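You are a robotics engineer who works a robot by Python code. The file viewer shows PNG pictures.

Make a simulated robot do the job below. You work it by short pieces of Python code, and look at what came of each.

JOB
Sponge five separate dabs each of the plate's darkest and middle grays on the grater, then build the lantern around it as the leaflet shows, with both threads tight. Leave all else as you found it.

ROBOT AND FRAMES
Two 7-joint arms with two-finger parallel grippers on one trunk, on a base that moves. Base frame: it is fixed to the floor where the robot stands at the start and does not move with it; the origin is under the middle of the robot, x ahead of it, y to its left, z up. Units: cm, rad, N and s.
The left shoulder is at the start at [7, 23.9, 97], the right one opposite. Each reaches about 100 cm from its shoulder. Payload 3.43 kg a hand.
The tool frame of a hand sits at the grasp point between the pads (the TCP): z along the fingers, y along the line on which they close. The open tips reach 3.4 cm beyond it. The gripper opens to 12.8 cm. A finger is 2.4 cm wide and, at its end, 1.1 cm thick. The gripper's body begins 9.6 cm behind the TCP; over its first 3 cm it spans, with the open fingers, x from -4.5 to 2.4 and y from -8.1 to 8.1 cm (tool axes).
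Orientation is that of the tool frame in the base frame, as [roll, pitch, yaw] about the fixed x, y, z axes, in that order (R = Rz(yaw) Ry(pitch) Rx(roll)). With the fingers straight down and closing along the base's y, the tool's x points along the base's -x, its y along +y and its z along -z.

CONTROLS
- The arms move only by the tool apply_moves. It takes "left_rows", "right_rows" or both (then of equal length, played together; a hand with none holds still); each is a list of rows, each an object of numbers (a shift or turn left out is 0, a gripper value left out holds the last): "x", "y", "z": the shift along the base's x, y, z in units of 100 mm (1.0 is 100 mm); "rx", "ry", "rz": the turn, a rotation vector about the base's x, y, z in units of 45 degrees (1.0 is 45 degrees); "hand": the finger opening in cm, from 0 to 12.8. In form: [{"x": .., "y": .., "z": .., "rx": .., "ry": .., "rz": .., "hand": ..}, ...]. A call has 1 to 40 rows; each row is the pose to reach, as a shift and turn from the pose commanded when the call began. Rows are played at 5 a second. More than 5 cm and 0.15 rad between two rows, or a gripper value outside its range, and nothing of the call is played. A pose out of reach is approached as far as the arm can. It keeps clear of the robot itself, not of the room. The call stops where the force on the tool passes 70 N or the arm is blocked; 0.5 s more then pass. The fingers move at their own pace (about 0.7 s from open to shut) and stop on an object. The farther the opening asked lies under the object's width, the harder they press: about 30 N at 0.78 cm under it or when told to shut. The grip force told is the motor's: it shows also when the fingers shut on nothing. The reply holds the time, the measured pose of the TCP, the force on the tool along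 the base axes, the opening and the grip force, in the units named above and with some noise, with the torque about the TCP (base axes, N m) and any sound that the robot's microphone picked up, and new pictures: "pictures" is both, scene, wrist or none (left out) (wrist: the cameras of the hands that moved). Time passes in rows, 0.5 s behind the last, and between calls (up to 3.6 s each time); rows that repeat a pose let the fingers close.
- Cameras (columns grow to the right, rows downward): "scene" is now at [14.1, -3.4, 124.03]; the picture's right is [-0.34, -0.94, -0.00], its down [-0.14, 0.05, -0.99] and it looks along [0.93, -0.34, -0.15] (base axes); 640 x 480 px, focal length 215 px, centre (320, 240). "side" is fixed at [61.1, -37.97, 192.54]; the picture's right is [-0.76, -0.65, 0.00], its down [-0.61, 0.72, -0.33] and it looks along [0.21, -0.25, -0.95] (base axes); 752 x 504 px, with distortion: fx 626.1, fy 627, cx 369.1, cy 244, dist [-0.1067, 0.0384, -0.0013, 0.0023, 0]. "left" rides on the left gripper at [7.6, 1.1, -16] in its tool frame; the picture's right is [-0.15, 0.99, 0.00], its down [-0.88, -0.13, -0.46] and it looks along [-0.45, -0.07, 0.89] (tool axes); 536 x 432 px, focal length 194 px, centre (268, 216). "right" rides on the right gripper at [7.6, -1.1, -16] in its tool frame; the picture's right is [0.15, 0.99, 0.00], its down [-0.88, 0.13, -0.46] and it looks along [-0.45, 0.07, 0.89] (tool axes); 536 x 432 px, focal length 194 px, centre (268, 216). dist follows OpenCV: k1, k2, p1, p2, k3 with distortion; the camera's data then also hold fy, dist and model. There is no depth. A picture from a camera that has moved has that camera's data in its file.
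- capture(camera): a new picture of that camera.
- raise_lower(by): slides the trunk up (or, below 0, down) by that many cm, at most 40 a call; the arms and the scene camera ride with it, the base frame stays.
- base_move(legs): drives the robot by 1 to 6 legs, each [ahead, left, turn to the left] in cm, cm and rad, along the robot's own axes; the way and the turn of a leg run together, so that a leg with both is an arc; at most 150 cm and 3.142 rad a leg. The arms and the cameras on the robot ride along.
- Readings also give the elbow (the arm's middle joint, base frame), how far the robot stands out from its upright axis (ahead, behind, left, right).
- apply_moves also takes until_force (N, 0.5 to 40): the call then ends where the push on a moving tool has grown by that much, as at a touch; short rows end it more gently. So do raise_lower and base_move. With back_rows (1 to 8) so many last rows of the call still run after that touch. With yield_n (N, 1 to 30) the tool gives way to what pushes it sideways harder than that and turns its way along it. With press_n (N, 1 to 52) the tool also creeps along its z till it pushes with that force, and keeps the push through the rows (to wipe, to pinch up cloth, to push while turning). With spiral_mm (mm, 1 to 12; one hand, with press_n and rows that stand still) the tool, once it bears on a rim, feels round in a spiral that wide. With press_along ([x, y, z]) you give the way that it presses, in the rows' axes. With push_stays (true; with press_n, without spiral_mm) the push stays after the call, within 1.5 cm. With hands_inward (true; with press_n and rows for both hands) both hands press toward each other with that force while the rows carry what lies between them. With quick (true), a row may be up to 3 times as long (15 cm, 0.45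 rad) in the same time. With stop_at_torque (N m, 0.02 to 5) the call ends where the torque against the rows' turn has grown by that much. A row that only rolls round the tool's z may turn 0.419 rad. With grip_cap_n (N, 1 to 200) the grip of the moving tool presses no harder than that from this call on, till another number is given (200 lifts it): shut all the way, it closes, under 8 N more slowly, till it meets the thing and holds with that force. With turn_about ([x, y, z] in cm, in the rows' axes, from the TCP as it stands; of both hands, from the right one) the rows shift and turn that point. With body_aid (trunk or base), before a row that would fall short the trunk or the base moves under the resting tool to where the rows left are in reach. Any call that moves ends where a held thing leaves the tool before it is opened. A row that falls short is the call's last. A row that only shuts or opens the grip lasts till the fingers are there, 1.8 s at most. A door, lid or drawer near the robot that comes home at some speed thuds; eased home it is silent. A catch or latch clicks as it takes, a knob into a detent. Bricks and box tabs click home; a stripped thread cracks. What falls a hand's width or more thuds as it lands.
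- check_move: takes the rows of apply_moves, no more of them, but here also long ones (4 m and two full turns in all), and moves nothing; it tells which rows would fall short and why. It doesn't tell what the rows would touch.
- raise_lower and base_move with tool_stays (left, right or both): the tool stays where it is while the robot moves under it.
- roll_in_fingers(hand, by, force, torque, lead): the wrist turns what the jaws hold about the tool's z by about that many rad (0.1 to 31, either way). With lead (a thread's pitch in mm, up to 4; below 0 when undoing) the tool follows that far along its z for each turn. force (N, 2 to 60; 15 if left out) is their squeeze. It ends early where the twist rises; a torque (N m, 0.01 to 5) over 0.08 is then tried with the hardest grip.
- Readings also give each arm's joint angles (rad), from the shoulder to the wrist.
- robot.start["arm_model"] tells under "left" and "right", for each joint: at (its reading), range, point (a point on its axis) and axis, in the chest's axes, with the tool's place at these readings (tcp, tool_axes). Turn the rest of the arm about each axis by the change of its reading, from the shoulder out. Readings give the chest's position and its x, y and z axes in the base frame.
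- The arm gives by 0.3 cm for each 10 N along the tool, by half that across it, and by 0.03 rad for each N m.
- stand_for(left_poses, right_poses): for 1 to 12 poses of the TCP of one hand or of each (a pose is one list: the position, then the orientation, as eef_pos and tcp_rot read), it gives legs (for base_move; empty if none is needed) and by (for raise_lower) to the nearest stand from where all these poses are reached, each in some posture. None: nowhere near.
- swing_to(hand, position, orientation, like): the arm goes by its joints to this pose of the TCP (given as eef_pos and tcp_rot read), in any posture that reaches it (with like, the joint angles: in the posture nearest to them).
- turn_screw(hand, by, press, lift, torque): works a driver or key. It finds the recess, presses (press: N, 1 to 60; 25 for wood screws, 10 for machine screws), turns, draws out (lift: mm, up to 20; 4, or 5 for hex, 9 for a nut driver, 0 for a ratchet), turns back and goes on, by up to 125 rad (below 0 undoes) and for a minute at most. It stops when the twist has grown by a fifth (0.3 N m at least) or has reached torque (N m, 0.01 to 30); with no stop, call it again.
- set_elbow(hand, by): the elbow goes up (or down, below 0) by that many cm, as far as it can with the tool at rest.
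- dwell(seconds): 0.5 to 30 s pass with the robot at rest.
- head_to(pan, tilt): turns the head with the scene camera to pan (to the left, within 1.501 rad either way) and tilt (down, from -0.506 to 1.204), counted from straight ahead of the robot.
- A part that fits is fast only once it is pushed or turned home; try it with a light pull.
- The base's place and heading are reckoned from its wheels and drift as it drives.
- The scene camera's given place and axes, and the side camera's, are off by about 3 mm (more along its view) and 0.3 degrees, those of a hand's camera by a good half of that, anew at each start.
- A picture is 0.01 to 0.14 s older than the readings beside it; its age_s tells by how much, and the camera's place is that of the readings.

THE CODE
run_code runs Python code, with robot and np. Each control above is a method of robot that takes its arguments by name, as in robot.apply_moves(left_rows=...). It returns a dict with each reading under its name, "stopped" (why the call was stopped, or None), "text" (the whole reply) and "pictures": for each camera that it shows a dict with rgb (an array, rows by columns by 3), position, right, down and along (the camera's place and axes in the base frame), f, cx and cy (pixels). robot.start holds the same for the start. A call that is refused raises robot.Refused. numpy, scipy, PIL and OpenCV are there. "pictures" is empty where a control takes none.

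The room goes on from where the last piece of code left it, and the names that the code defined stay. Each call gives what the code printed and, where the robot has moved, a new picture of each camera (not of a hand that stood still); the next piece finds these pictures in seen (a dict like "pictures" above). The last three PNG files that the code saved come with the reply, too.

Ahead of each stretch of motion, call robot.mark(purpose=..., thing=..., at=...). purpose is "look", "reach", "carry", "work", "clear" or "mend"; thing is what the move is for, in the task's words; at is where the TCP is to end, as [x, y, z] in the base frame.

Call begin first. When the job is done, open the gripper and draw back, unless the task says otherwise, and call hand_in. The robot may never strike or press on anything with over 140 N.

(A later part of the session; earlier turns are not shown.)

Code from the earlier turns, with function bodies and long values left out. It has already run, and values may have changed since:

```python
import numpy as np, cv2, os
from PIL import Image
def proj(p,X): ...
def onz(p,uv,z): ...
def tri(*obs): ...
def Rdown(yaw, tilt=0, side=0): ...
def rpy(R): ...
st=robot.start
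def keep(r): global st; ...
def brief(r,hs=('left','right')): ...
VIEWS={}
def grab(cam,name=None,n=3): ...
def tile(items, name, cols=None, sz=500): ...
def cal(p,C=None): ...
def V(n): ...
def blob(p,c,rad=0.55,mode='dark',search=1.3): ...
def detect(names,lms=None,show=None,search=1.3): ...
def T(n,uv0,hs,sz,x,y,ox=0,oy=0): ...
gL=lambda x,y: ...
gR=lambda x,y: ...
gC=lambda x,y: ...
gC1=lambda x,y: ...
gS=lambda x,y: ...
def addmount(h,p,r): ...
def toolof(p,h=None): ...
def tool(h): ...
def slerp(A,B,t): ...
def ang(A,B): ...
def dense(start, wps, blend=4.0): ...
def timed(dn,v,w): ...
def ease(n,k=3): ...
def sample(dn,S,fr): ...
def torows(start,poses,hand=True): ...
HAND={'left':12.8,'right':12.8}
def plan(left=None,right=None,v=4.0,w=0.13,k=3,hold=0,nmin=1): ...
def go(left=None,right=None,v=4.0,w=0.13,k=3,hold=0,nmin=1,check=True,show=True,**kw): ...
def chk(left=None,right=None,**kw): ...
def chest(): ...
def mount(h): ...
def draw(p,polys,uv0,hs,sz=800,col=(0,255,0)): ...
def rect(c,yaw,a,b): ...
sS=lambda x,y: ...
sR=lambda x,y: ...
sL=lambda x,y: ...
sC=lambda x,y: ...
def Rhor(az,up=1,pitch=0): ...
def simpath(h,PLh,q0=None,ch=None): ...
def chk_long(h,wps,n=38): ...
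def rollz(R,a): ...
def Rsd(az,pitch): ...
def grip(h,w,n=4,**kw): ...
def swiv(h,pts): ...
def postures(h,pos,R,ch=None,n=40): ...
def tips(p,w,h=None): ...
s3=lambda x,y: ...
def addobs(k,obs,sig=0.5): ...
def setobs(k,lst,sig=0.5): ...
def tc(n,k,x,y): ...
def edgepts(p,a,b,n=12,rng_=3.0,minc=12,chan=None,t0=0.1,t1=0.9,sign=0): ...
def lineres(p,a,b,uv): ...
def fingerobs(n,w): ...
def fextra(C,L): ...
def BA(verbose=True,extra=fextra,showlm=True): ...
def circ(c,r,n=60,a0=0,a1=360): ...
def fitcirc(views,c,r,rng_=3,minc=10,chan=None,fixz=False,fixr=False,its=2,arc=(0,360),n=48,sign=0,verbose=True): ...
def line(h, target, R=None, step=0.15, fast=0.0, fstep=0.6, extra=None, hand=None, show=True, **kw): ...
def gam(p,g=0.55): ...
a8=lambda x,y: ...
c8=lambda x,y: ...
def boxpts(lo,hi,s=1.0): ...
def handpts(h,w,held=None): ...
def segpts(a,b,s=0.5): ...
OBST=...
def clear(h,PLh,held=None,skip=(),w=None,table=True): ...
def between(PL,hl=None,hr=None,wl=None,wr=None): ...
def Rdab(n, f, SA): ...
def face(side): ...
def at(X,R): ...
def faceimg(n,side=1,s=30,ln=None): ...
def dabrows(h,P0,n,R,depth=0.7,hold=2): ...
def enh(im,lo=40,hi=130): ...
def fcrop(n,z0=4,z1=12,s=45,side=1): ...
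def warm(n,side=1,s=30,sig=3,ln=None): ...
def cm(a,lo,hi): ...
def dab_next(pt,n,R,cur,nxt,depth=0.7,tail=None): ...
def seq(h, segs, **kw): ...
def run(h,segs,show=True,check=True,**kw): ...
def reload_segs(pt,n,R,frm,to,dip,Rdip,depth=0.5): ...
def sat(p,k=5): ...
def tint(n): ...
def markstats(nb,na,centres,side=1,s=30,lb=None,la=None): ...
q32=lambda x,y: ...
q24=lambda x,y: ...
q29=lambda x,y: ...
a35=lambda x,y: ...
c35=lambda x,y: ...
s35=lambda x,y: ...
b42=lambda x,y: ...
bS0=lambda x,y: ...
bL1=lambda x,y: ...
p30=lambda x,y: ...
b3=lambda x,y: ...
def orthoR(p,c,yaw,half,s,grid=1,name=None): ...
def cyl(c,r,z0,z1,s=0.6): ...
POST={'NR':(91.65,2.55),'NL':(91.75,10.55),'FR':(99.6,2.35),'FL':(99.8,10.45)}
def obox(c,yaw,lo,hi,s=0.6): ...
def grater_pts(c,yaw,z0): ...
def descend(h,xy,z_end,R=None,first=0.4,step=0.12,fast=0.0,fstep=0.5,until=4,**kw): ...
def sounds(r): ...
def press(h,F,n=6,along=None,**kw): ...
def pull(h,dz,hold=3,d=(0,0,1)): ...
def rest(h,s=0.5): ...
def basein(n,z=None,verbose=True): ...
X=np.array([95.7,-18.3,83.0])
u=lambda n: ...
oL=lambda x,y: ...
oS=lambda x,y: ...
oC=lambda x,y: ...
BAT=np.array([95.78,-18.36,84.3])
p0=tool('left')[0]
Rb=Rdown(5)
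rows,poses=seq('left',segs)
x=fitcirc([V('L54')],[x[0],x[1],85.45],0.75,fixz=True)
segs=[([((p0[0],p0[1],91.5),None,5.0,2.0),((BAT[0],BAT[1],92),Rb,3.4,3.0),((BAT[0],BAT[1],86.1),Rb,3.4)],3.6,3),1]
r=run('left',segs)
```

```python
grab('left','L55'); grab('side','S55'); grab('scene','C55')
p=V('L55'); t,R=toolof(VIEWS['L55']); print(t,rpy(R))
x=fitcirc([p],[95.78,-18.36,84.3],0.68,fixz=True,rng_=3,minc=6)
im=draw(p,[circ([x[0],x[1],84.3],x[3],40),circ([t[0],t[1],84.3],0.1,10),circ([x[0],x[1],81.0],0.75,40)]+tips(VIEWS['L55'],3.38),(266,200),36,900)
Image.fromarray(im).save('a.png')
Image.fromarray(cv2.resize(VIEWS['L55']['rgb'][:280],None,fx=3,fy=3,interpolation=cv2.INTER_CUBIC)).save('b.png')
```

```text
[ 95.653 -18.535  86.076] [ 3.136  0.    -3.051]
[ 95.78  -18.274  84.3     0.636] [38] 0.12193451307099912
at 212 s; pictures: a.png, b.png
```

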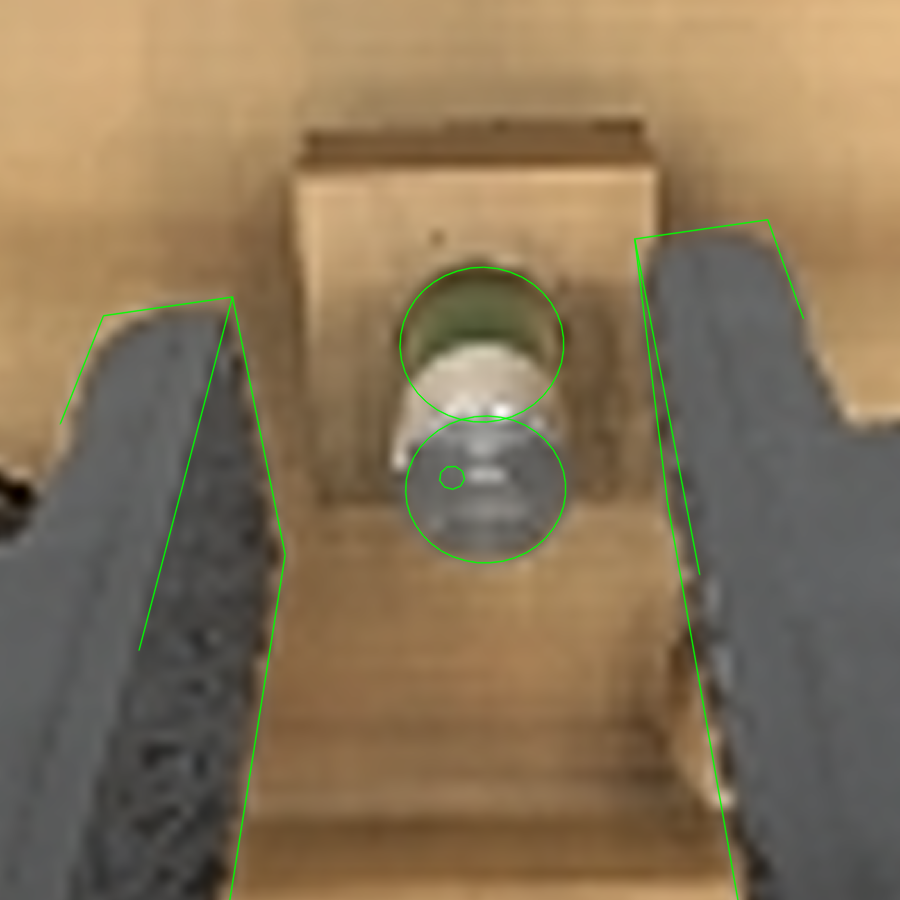

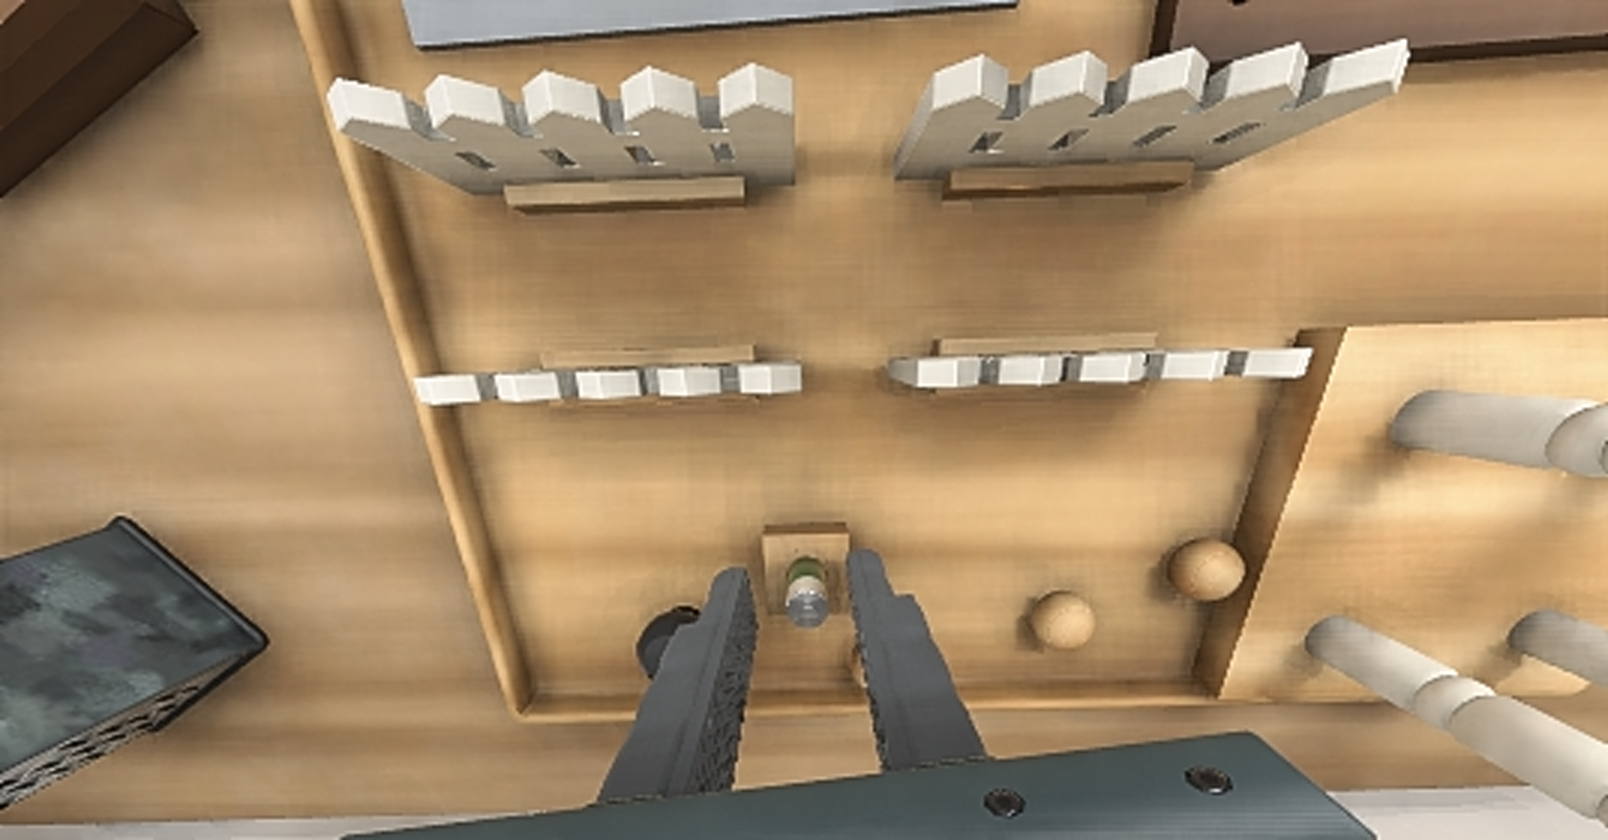

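```python
rows=[dict(x=0.012,y=0.022,hand=2.4),dict(x=0.012,y=0.022,hand=1.8)]+[dict(x=0.012,y=0.022,hand=0.0)]*3
r=keep(robot.apply_moves(left_rows=rows)); HAND['left']=0; brief(r,['left'])
grab('left','L56'); t,R=toolof(VIEWS['L56']); print(t)
if 1.0<r['left_width']<1.6:
    CC=np.array([74.12,-46.51,85.45])
    robot.mark(purpose='carry',thing='battery',at=[CC[0],CC[1],92.9])
    held=boxpts([-0.7,-0.7,1.8],[0.7,0.7,6.8],0.5)
    segs=[([((t[0],t[1],t[2]+2.2),None)],1.2,2),([((t[0],t[1],95),None,None,2.0),((CC[0],CC[1],95.2),Rdown(5),None,2.0),((CC[0],CC[1],92.9),Rdown(5))],3.6,3),1]
    segs=[([((t[0],t[1],95),None,None,2.0),((CC[0],CC[1],95.2),Rdown(5),None,2.0),((CC[0],CC[1],92.9),Rdown(5))],3.2,4),1]
    rows,poses=seq('left',segs); print(len(rows),clear('left',poses,held)); print([np.round(q[0],2) for q in poses[:4]])
    r=run('left',segs)
```

```text
t 213.2 stopped: None
  left [ 95.77 -18.29  86.14] [ 3.138 -0.002 -3.049] F [-1.0, 0.4, 0.8] M [0.02, -0.02, 0.0] w 1.25 g 30.7 
     q [1.721, 1.234, -2.047, 1.374, -1.454, 1.257, -2.381] elb [68.41, -1.18, 120.43]
  extra {"left joints allow a turn about the tool's z of": [0.524, -5.411], 'left_mean force': [0.01, 0.02, -0.07], 'right_mean force': [-0.13, 0.2, -0.15]}
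[ 95.888 -18.458  86.205]
19 {'wall': (6.1, 2), 'fenceFR': (2.3, 7), 'fenceFL': (6.0, 0), 'table': (1.0, 0), 'fenceNR': (4.2, 8), 'grater': (9.1, 9), 'base': (3.7, 17), 'candle': (0.6, 17)}
[array([ 95.89, -18.46,  86.96]), array([ 95.89, -18.46,  88.47]), array([ 95.89, -18.46,  90.73]), array([ 95.83, -18.53,  93.75])]
rows 19
t 217.3 stopped: None
  left [ 74.13 -46.2   92.85] [-3.139  0.003 -3.056] F [-1.1, -1.1, 0.0] M [0.01, -0.02, 0.02] w 1.25 g 30.2 
     q [1.805, 0.915, -1.962, 2.066, -1.548, 1.323, -1.374] elb [73.77, -13.41, 124.84]
  extra {"left joints allow a turn about the tool's z of": [1.571, -4.363]}
   tool [ 74.097 -46.173  92.879]
at 217 s; pictures: scene, left, side
```

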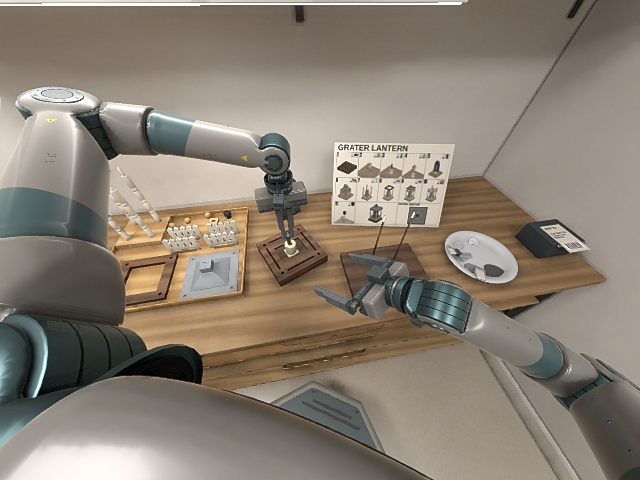

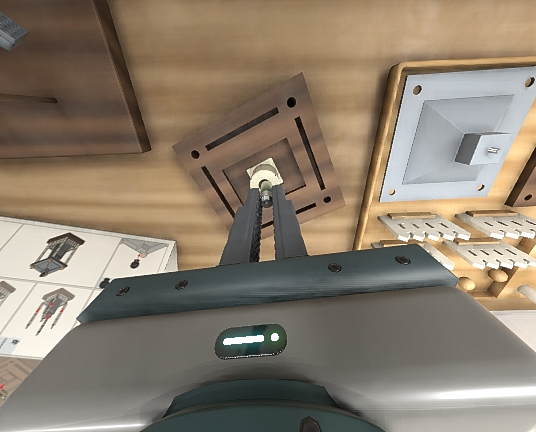

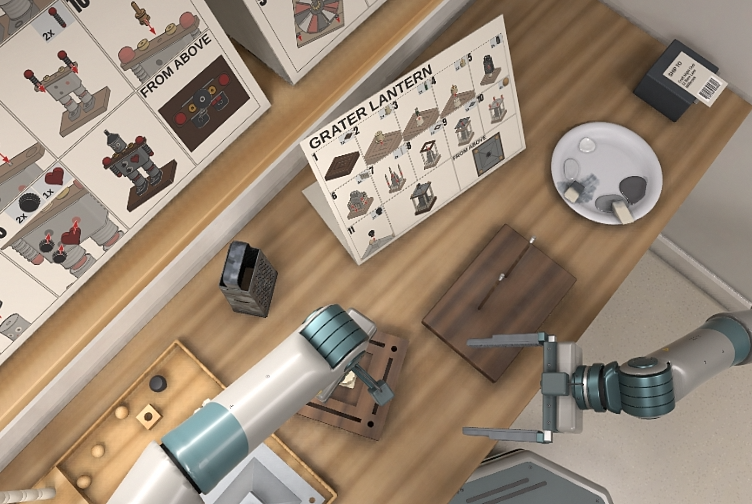

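```python
grab('left','L57'); grab('side','S57'); grab('scene','C57'); grab('right','R57')
p=V('L57'); t,R=toolof(VIEWS['L57']); print(t,rpy(R))
b=basein('L57')
x=fitcirc([p],[b[0][0],b[0][1],85.45],1.84,fixz=True,fixr=True,rng_=3,minc=6,arc=(100,260))
# battery in hand from L56
p6=V('L56'); t6,R6=toolof(VIEWS['L56'])
xb=fitcirc([p],t+R@np.array([0,0,1.85]),0.66,fixz=True,fixr=True,rng_=3,minc=6)
print('bat in tool',R.T@(xb[:3]-t))
bot=xb[:3]+R@np.array([0,0,4.8])
im=draw(p,[circ(xb[:3],0.66,40),circ(bot,0.66,40),circ([b[0][0],b[0][1],85.45],0.75,40),circ([b[0][0],b[0][1],85.45],1.84,40)],(264,186),26,700)
im2=tile([(p,(264,186),26)],None,1,700)
Image.fromarray(np.hstack([im,im2])).save('a.png')
tile([(V(n),proj(V(n),[74.1,-46.5,86.5]),20) for n in ['S57','C57','R57']],'b.png',3,500)
```

```text
[ 74.097 -46.173  92.879] [-3.141  0.004 -3.054]
L57 base [ 74.156 -46.491] yaw 22.12 n 3 scale 1.0019
[ 74.106 -46.461  85.45    1.84 ] [41] 0.0986717806834249
[ 74.054 -46.174  91.029   0.66 ] [43] 0.17539674143817185
bat in tool [0.05  0.004 1.85 ]
at 217 s; pictures: a.png, b.png
```

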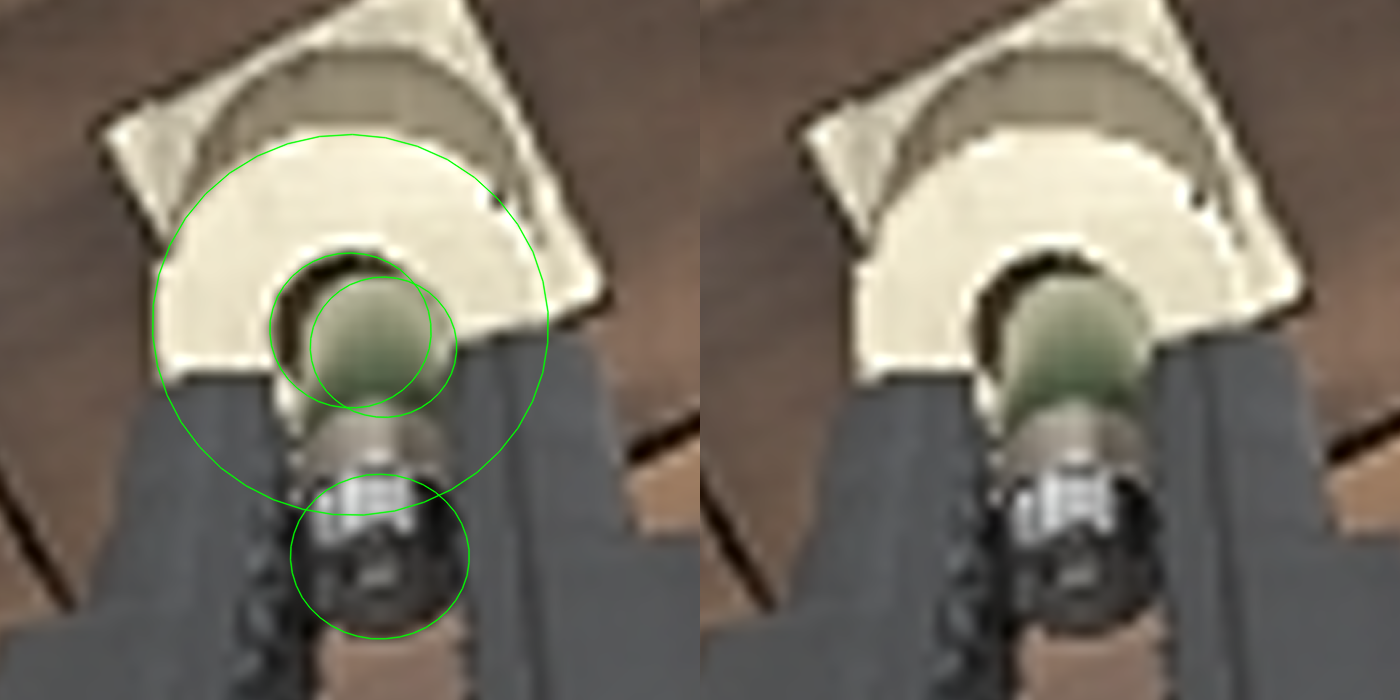

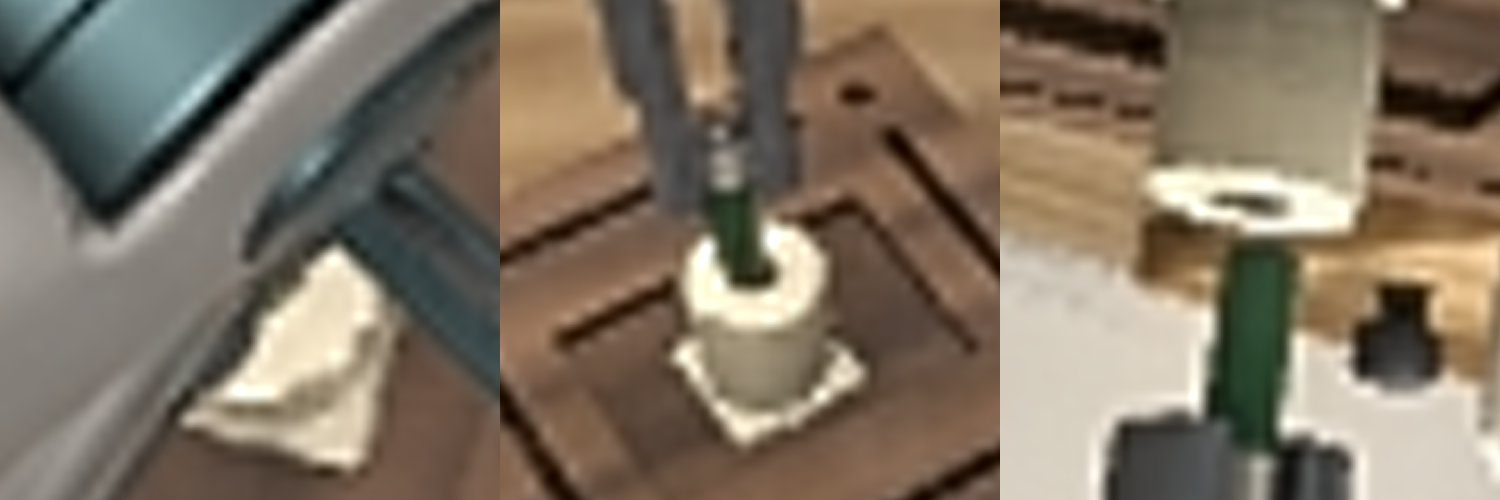

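```python
def rel(h,pts,hand=None,rot=None,show=True,**kw):
    rows=[]
    for i,q in enumerate(pts):
        d=dict(x=float(q[0])/10,y=float(q[1])/10,z=float(q[2])/10)
        if rot is not None:
            rv=np.array(rot[i] if np.ndim(rot)==2 else rot,float)/(np.pi/4); d.update(rx=float(rv[0]),ry=float(rv[1]),rz=float(rv[2]))
        if hand is not None: d['hand']=float(hand[i] if np.ndim(hand) else hand)
        rows.append(d)
    r=keep(robot.apply_moves(**{h+'_rows':rows},**kw))
    if hand is not None: HAND[h]=rows[-1]['hand']
    if show: print('rows',len(rows),r['stopped'] and r['stopped'][:40],'| pos',r[h+'_eef_pos'],r[h+'_tcp_rot'],'F',r[h+'_wrist_force'],'M',r[h+'_moment'],'w',r[h+'_width'],'g',r[h+'_grip_force'],sounds(r))
    return r
print(bot)
robot.mark(purpose='carry',thing='battery',at=[74.14,-46.43,89.2])
d=np.array([0.05,-0.25])
zs=[-0.2,-0.4,-0.6,-0.75,-0.9,-1.05,-1.3,-1.6,-1.9,-2.2,-2.5,-2.8,-3.1,-3.4,-3.7]
r=rel('left',[(d[0],d[1],z) for z in zs],until_force=3)
```

```text
[ 74.071 -46.175  86.229]
rows 15 None | pos [74.11, -46.43, 89.1] [-3.139, 0.003, -3.056] F [0.1, -0.4, -0.8] M [0.01, -0.01, -0.03] w 1.24 g 30.3 []
at 221 s; pictures: scene, left, side
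```

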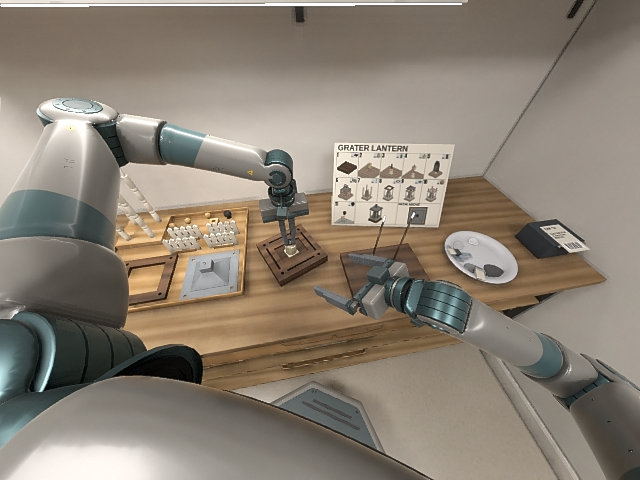

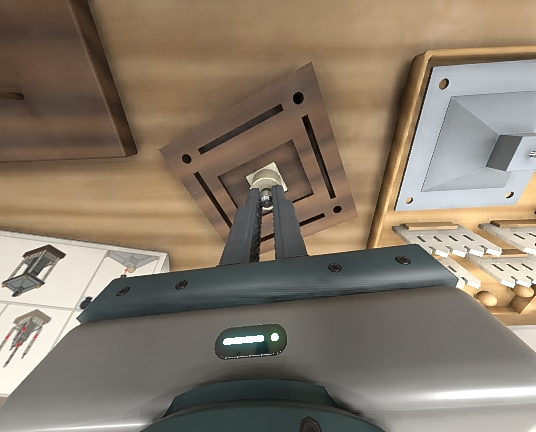

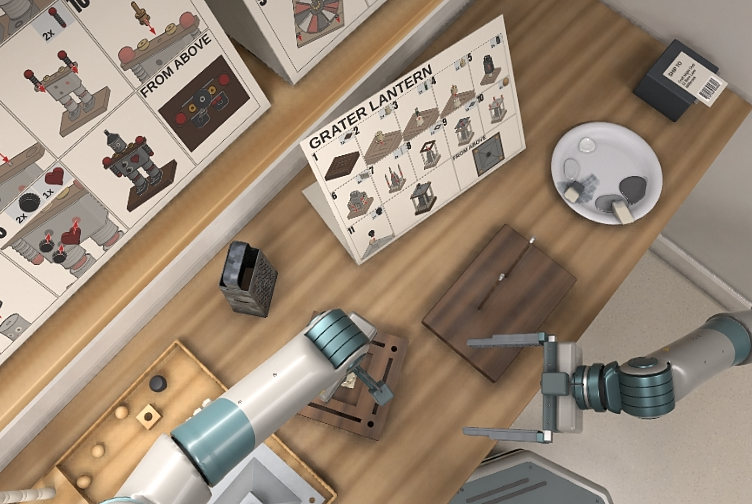

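```python
r=rel('left',[(0,0,z) for z in (-0.12,-0.24,-0.36,-0.48)],until_force=3)
grab('right','R58'); grab('left','L58')
p=V('R58')
im=draw(p,[circ([74.12,-46.5,85.45],1.84,40)],proj(p,[74.1,-46.5,85.5]),20,700)
Image.fromarray(im[::-1,::-1]).save('a.png')
```

```text
rows 4 stopped in row 4 (left hand): the force  | pos [74.17, -46.53, 89.02] [-3.139, 0.003, -3.056] F [0.2, 0.4, 0.0] M [-0.01, 0.03, 0.01] w 1.24 g 30.0 []
at 222 s; pictures: scene, side, a.png
```

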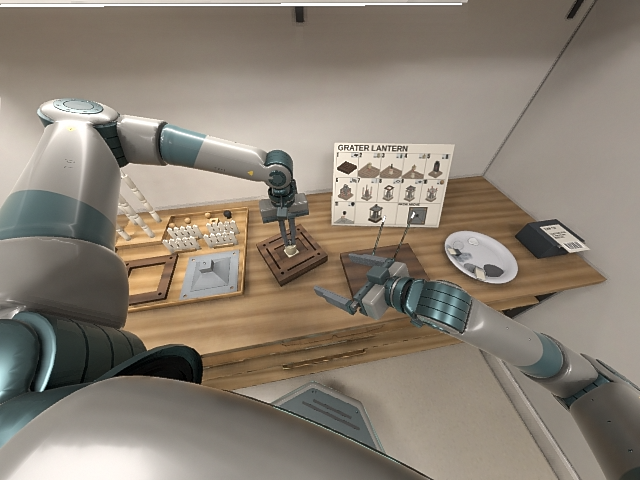

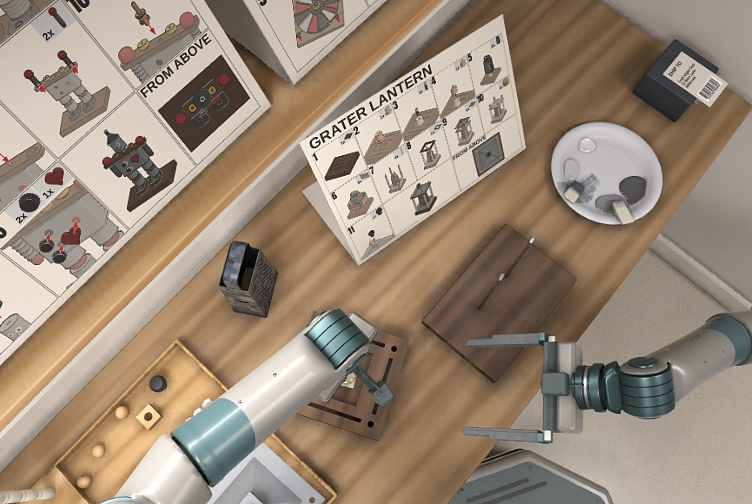

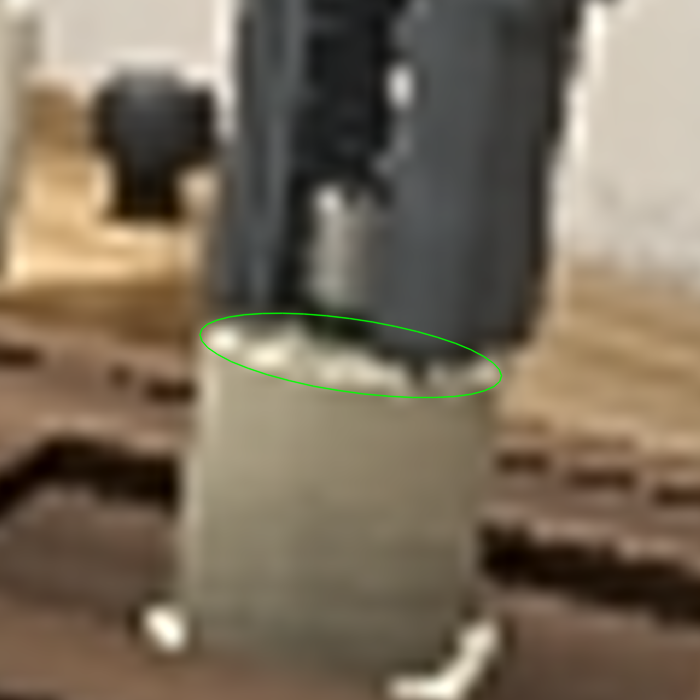

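```python
X=np.array([80,14.5,82.5])
for n in ['L46','C55','R57','S0','S3','C0','L0','L1','L2','L3','L4','L5','C1']:
    try:
        p=V(n); print(n,np.round(proj(p,X)),round(np.dot(X-p['position'],p['along'])),end=' | ')
    except Exception as e: print(n,e)
tile([(V('L46'),(486,30),45),(V('C55'),proj(V('C55'),X),20),(V('R57'),proj(V('R57'),X),20),(V('C1'),proj(V('C1'),X),20)],'a.png',2,600)
```

```text
L46 [531. -14.] 16 | C55 [ 98. 265.] 68 | R57 [363. 217.] 84 | S0 [ 72. 637.] 95 | S3 [ 72. 637.] 95 | C0 [175. 359.] 60 | L0 [358. 262.] 48 | L1 [624.  22.] 44 | L2 [676. -62.] 38 | L3 [607. 235.] 37 | L4 [719. 222.] 27 | L5 [718. 222.] 28 | C1 [-8690.  6786.] 2 |
at 222 s; pictures: a.png
```

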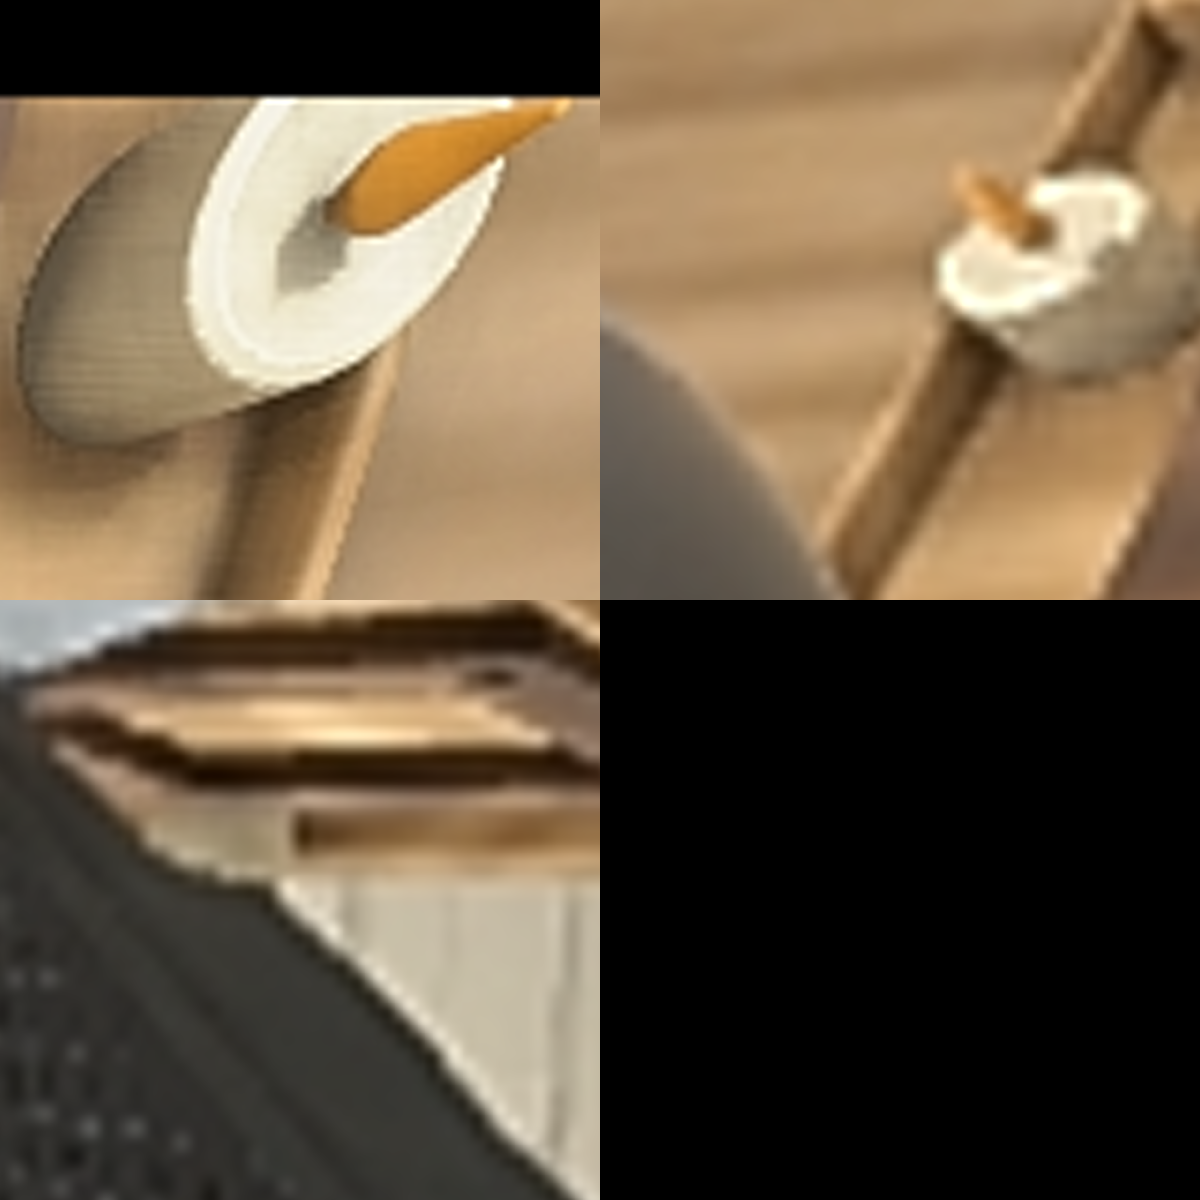

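```python
uC=proj(V('C55'),X)
oL=lambda x,y:T('L46',(486,30),45,600,x,y); oC=lambda x,y:T('C55',uC,20,600,x,y,600,0)
print('tip',tri(oL(570,103),oC(955,170)))
print('top c',tri(oL(335,222),oC(1042,244)))
x=fitcirc([V('L46'),V('C55')],[81.9,12.9,82.6],1.85,rng_=4); print(x)
x=fitcirc([V('L46'),V('C55')],x[:3],x[3],rng_=2)
p=V('L46')
im=draw(p,[circ(x[:3],x[3],40),circ([x[0],x[1],79.5],x[3],40)],(486,30),45,600)
im2=draw(V('C55'),[circ(x[:3],x[3],40),circ([x[0],x[1],79.5],x[3],40)],uC,20,600)
Image.fromarray(np.hstack([im,im2])).save('a.png')
for z in (80.5,81,81.5): print('wall top',z,onz(*oL(385,400),z),onz(*oL(315,590),z))
print('wall foot',onz(*oL(225,470),79.5),onz(*oL(205,590),79.5))
```

```text
tip (array([81.358, 12.425, 84.723]), [0.04, 0.04])
top c (array([81.464, 12.637, 81.967]), [0.05, 0.05])
[81.333 12.476 82.155  1.857] [27, 45] 0.13065914783234778
[81.333 12.476 82.155  1.857]
[81.331 12.471 82.154  1.851] [32, 47] 0.0881508467125212
wall top 80.5 [83.351 15.292 80.5  ] [85.624 15.112 80.5  ]
wall top 81 [83.407 14.823 81.   ] [85.633 14.646 81.   ]
wall top 81.5 [83.462 14.353 81.5  ] [85.643 14.18  81.5  ]
wall foot [83.772 14.112 79.5  ] [85.343 14.304 79.5  ]
at 222 s; pictures: a.png
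```

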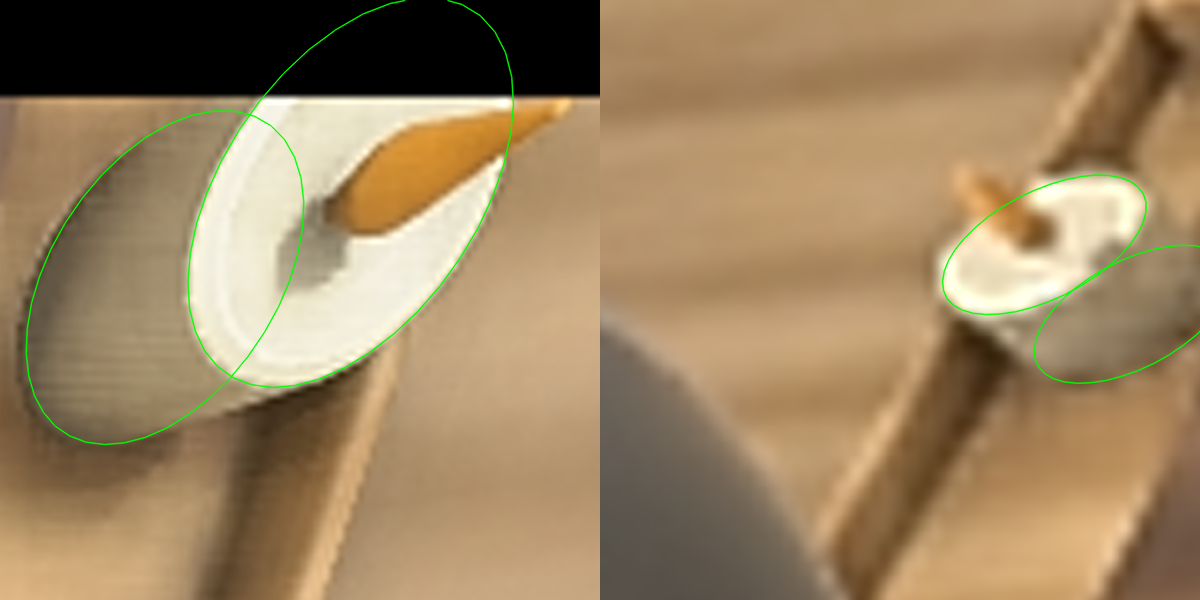

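```python
CAP=np.array([81.33,12.47,82.15])
def tool2(h):
    return tool(h)
p0=np.array(st['left_eef_pos'])
segs=[([((p0[0],p0[1],94),None,3.0,2.0),((77,2,93),Rdown(80),5.2,5.0),((CAP[0],CAP[1],90),Rdown(88),5.2,2.0),((CAP[0],CAP[1],83.6),Rdown(88),5.2)],4.0,3),1]
HAND['left']=3.0
rows,poses=seq('left',segs); print(len(rows),clear('left',poses)); print(robot.check_move(left_rows=rows)['text'])
HAND['left']=0
for q in poses: print(np.round(q[0],1),round(np.degrees(rpy(q[1])[2])+180),round(q[2],1))
print(POST)
```

```text
21 {'base': (4.6, 0), 'candle': (1.5, 0), 'table': (1.0, 20), 'fenceNR': (5.2, 9), 'fenceNL': (4.4, 12), 'fenceFR': (9.8, 9), 'fenceFL': (8.9, 12), 'postNR': (3.8, 15), 'postNL': (1.4, 17), 'postFL': (9.4, 17)}
every row is in reach
[ 74.2 -46.6  90.4] 5 3.0
[ 74.2 -46.4  93. ] 5 3.0
[ 74.4 -42.9  93.9] 11 3.2
[ 74.6 -39.   93.8] 17 3.3
[ 74.8 -35.1  93.8] 23 3.5
[ 75.1 -31.2  93.7] 29 3.7
[ 75.3 -27.3  93.6] 35 3.9
[ 75.5 -23.4  93.5] 41 4.0
[ 75.7 -19.5  93.4] 47 4.2
[ 76.  -15.6  93.4] 53 4.4
[ 76.2 -11.7  93.3] 59 4.6
[76.4 -7.8 93.2] 65 4.8
[76.7 -3.9 93.1] 71 4.9
[77.  -0.1 92.9] 76 5.1
[77.9  3.7 92.4] 81 5.2
[79.2  7.3 91.5] 84 5.2
[80.6 10.7 90.5] 87 5.2
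[81.3 12.5 87.5] 88 5.2
[81.3 12.5 84.9] 88 5.2
[81.3 12.5 83.6] 88 5.2
[81.3 12.5 83.6] 88 5.2
{'NR': (91.65, 2.55), 'NL': (91.75, 10.55), 'FR': (99.6, 2.35), 'FL': (99.8, 10.45)}
at 222 s; pictures: scene, side
```

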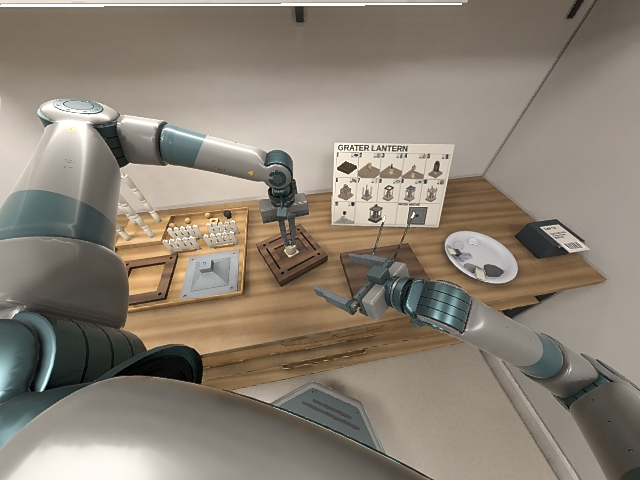

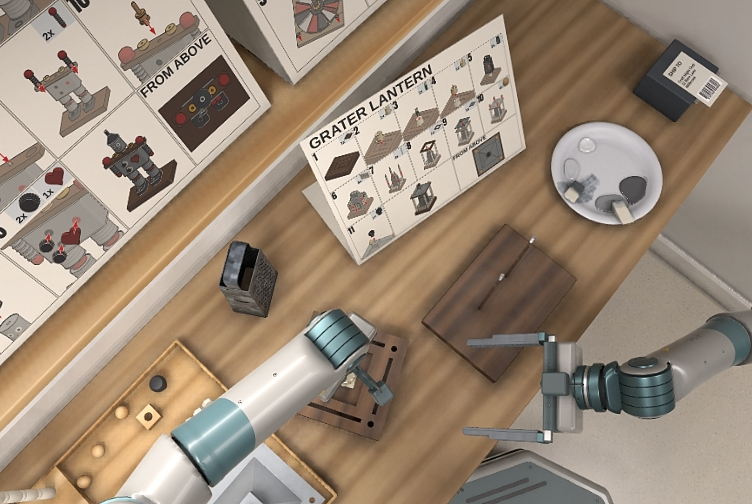

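```python
robot.mark(purpose='clear',thing='battery',at=[74.15,-46.5,94])
r=grip('left',3.0,n=2); print(sounds(r))
grab('right','R59'); grab('left','L59')
ims=[]
for n in ['R58','R59']:
    p=V(n); ims.append(draw(p,[circ([74.12,-46.5,85.45],1.84,40)],proj(p,[74.1,-46.5,85.5]),20,500)[::-1,::-1])
ims.append(tile([(V('L59'),(264,196),26)],None,1,500))
Image.fromarray(np.hstack(ims)).save('a.png')
```

```text
t 222.9 stopped: None
  left [ 74.12 -46.55  89.02] [-3.139  0.001 -3.056] F [0.7, 0.6, 1.0] M [-0.01, -0.02, -0.02] w 3.05 g 0.2 
     q [1.742, 0.895, -1.993, 2.044, -1.613, 1.264, -1.361] elb [74.41, -14.14, 122.9]
  extra {"left joints allow a turn about the tool's z of": [1.571, -4.363], 'left_mean force': [0.0, 0.4, 0.42], 'right_mean force': [-0.04, -0.27, -0.01]}
[]
at 223 s; pictures: scene, left, side, a.png
```

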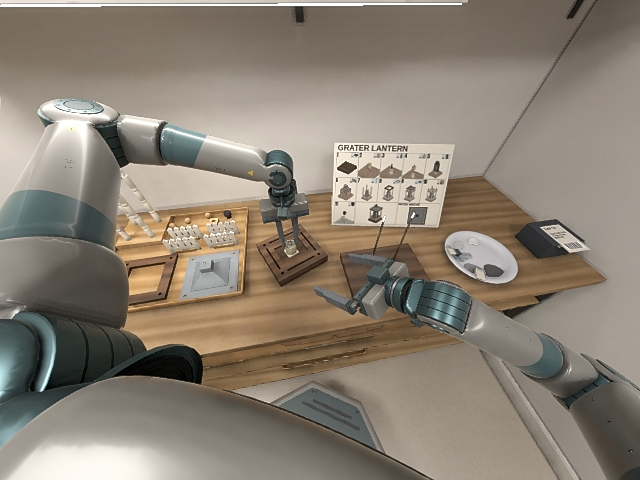

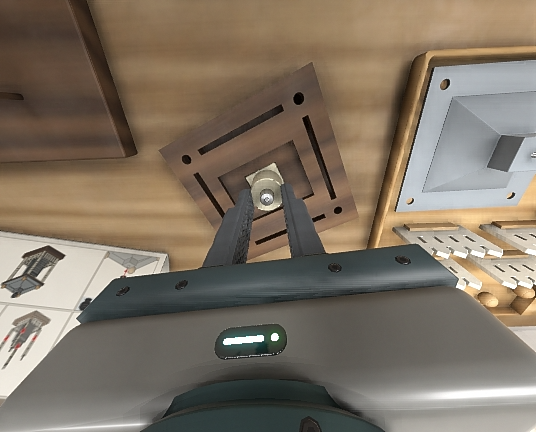

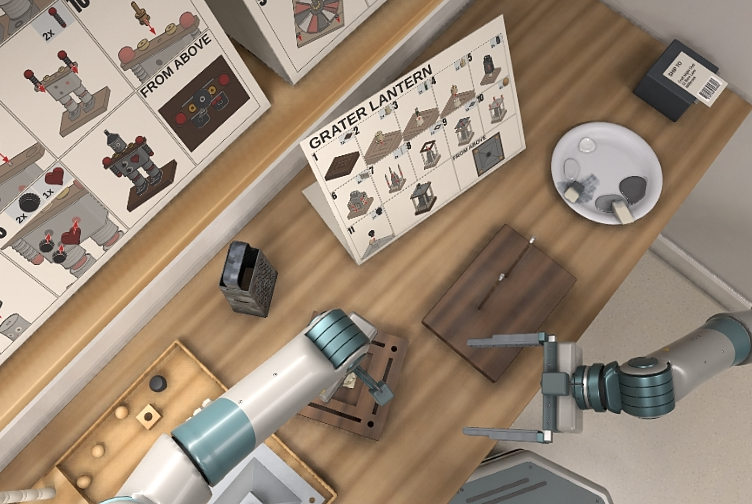

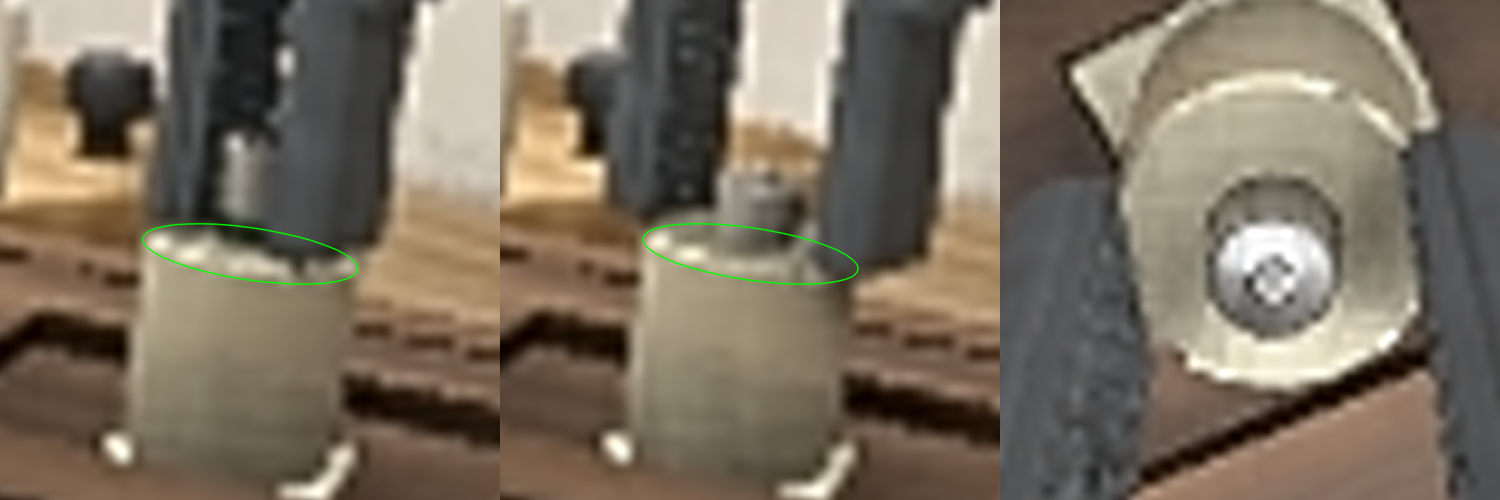

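```python
robot.mark(purpose='reach',thing='flame cap',at=[CAP[0],CAP[1],83.6])
p0=tool('left')[0]
segs=[([((p0[0],p0[1],94),None,3.0,2.0),((77,2,93),Rdown(80),5.2,5.0),((CAP[0]-0.05,CAP[1],90.5),Rdown(88),5.2,1.5),((CAP[0]-0.05,CAP[1],88.5),Rdown(88),5.2)],4.0,3),([((CAP[0]-0.05,CAP[1],83.65),Rdown(88),5.2)],1.6,2),1]
r=run('left',segs)
```

```text
rows 25
t 228.4 stopped: None
  left [81.31 12.55 83.47] [ 3.137  0.005 -1.607] F [-0.4, -0.6, -0.1] M [-0.04, 0.04, 0.02] w 5.16 g 0.1 
     q [1.97, 1.871, -2.129, 1.431, -1.669, 1.384, -1.445] elb [48.26, 14.46, 114.02]
  extra {"left joints allow a turn about the tool's z of": [1.571, -4.363]}
   tool [81.269 12.553 83.571]
at 228 s; pictures: scene, left, side
```

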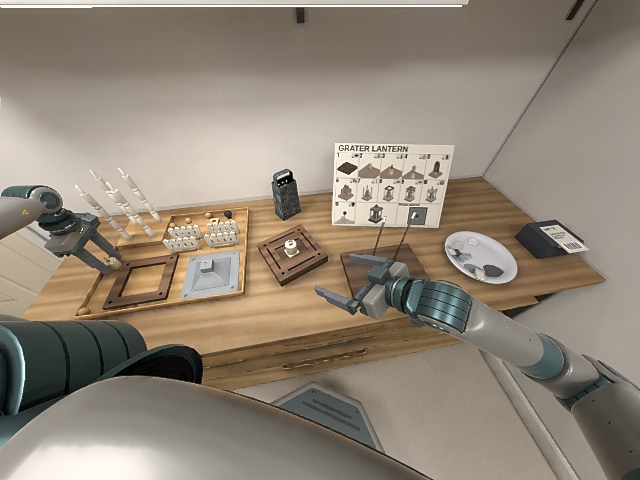

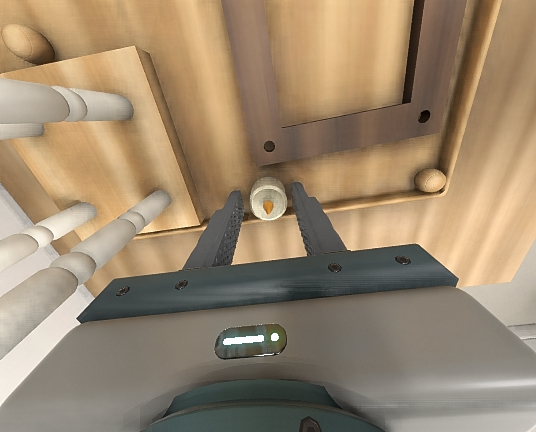

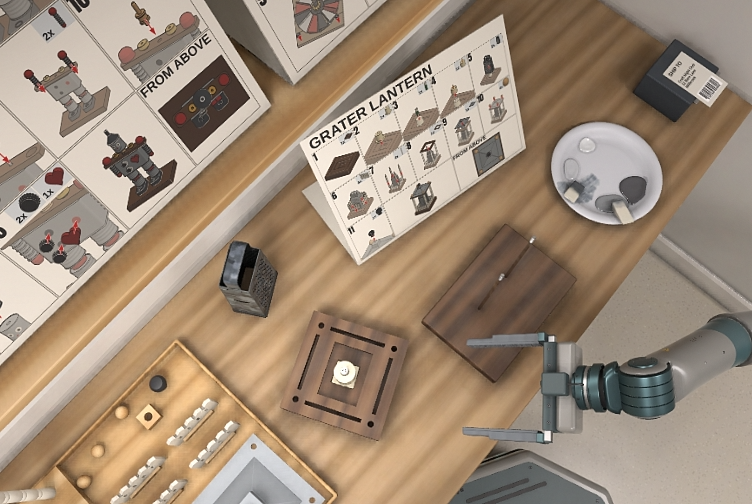

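```python
grab('left','L60'); grab('side','S60'); grab('scene','C60'); grab('right','R60')
p=V('L60'); t,R=toolof(VIEWS['L60']); print(t,rpy(R))
x=fitcirc([p],CAP,1.85,fixz=True,rng_=3,minc=6); print('in tool',R.T@(x[:3]-t))
x2=fitcirc([p],CAP,1.85,fixr=True,rng_=3,minc=6); print('in tool',R.T@(x2[:3]-t))
im=draw(p,[circ(x[:3],x[3],40),circ([x[0],x[1],79.5],x[3],40),[t+R@np.array([0,0,t[2]-82.15])],[[x[0],x[1],84.72]]]+tips(VIEWS['L60'],5.16),(266,200),44,900)
Image.fromarray(im).save('a.png')
Image.fromarray(cv2.resize(VIEWS['L60']['rgb'][:330],None,fx=3,fy=3,interpolation=cv2.INTER_CUBIC)).save('b.png')
```

```text
[81.269 12.553 83.571] [ 3.137  0.006 -1.607]
[81.09  12.533 82.15   1.855] [44] 0.11350674961152937
in tool [0.034 0.172 1.421]
[81.086 12.513 82.196  1.85 ] [44] 0.11350887506468642
in tool [0.054 0.175 1.375]
at 228 s; pictures: a.png, b.png
```

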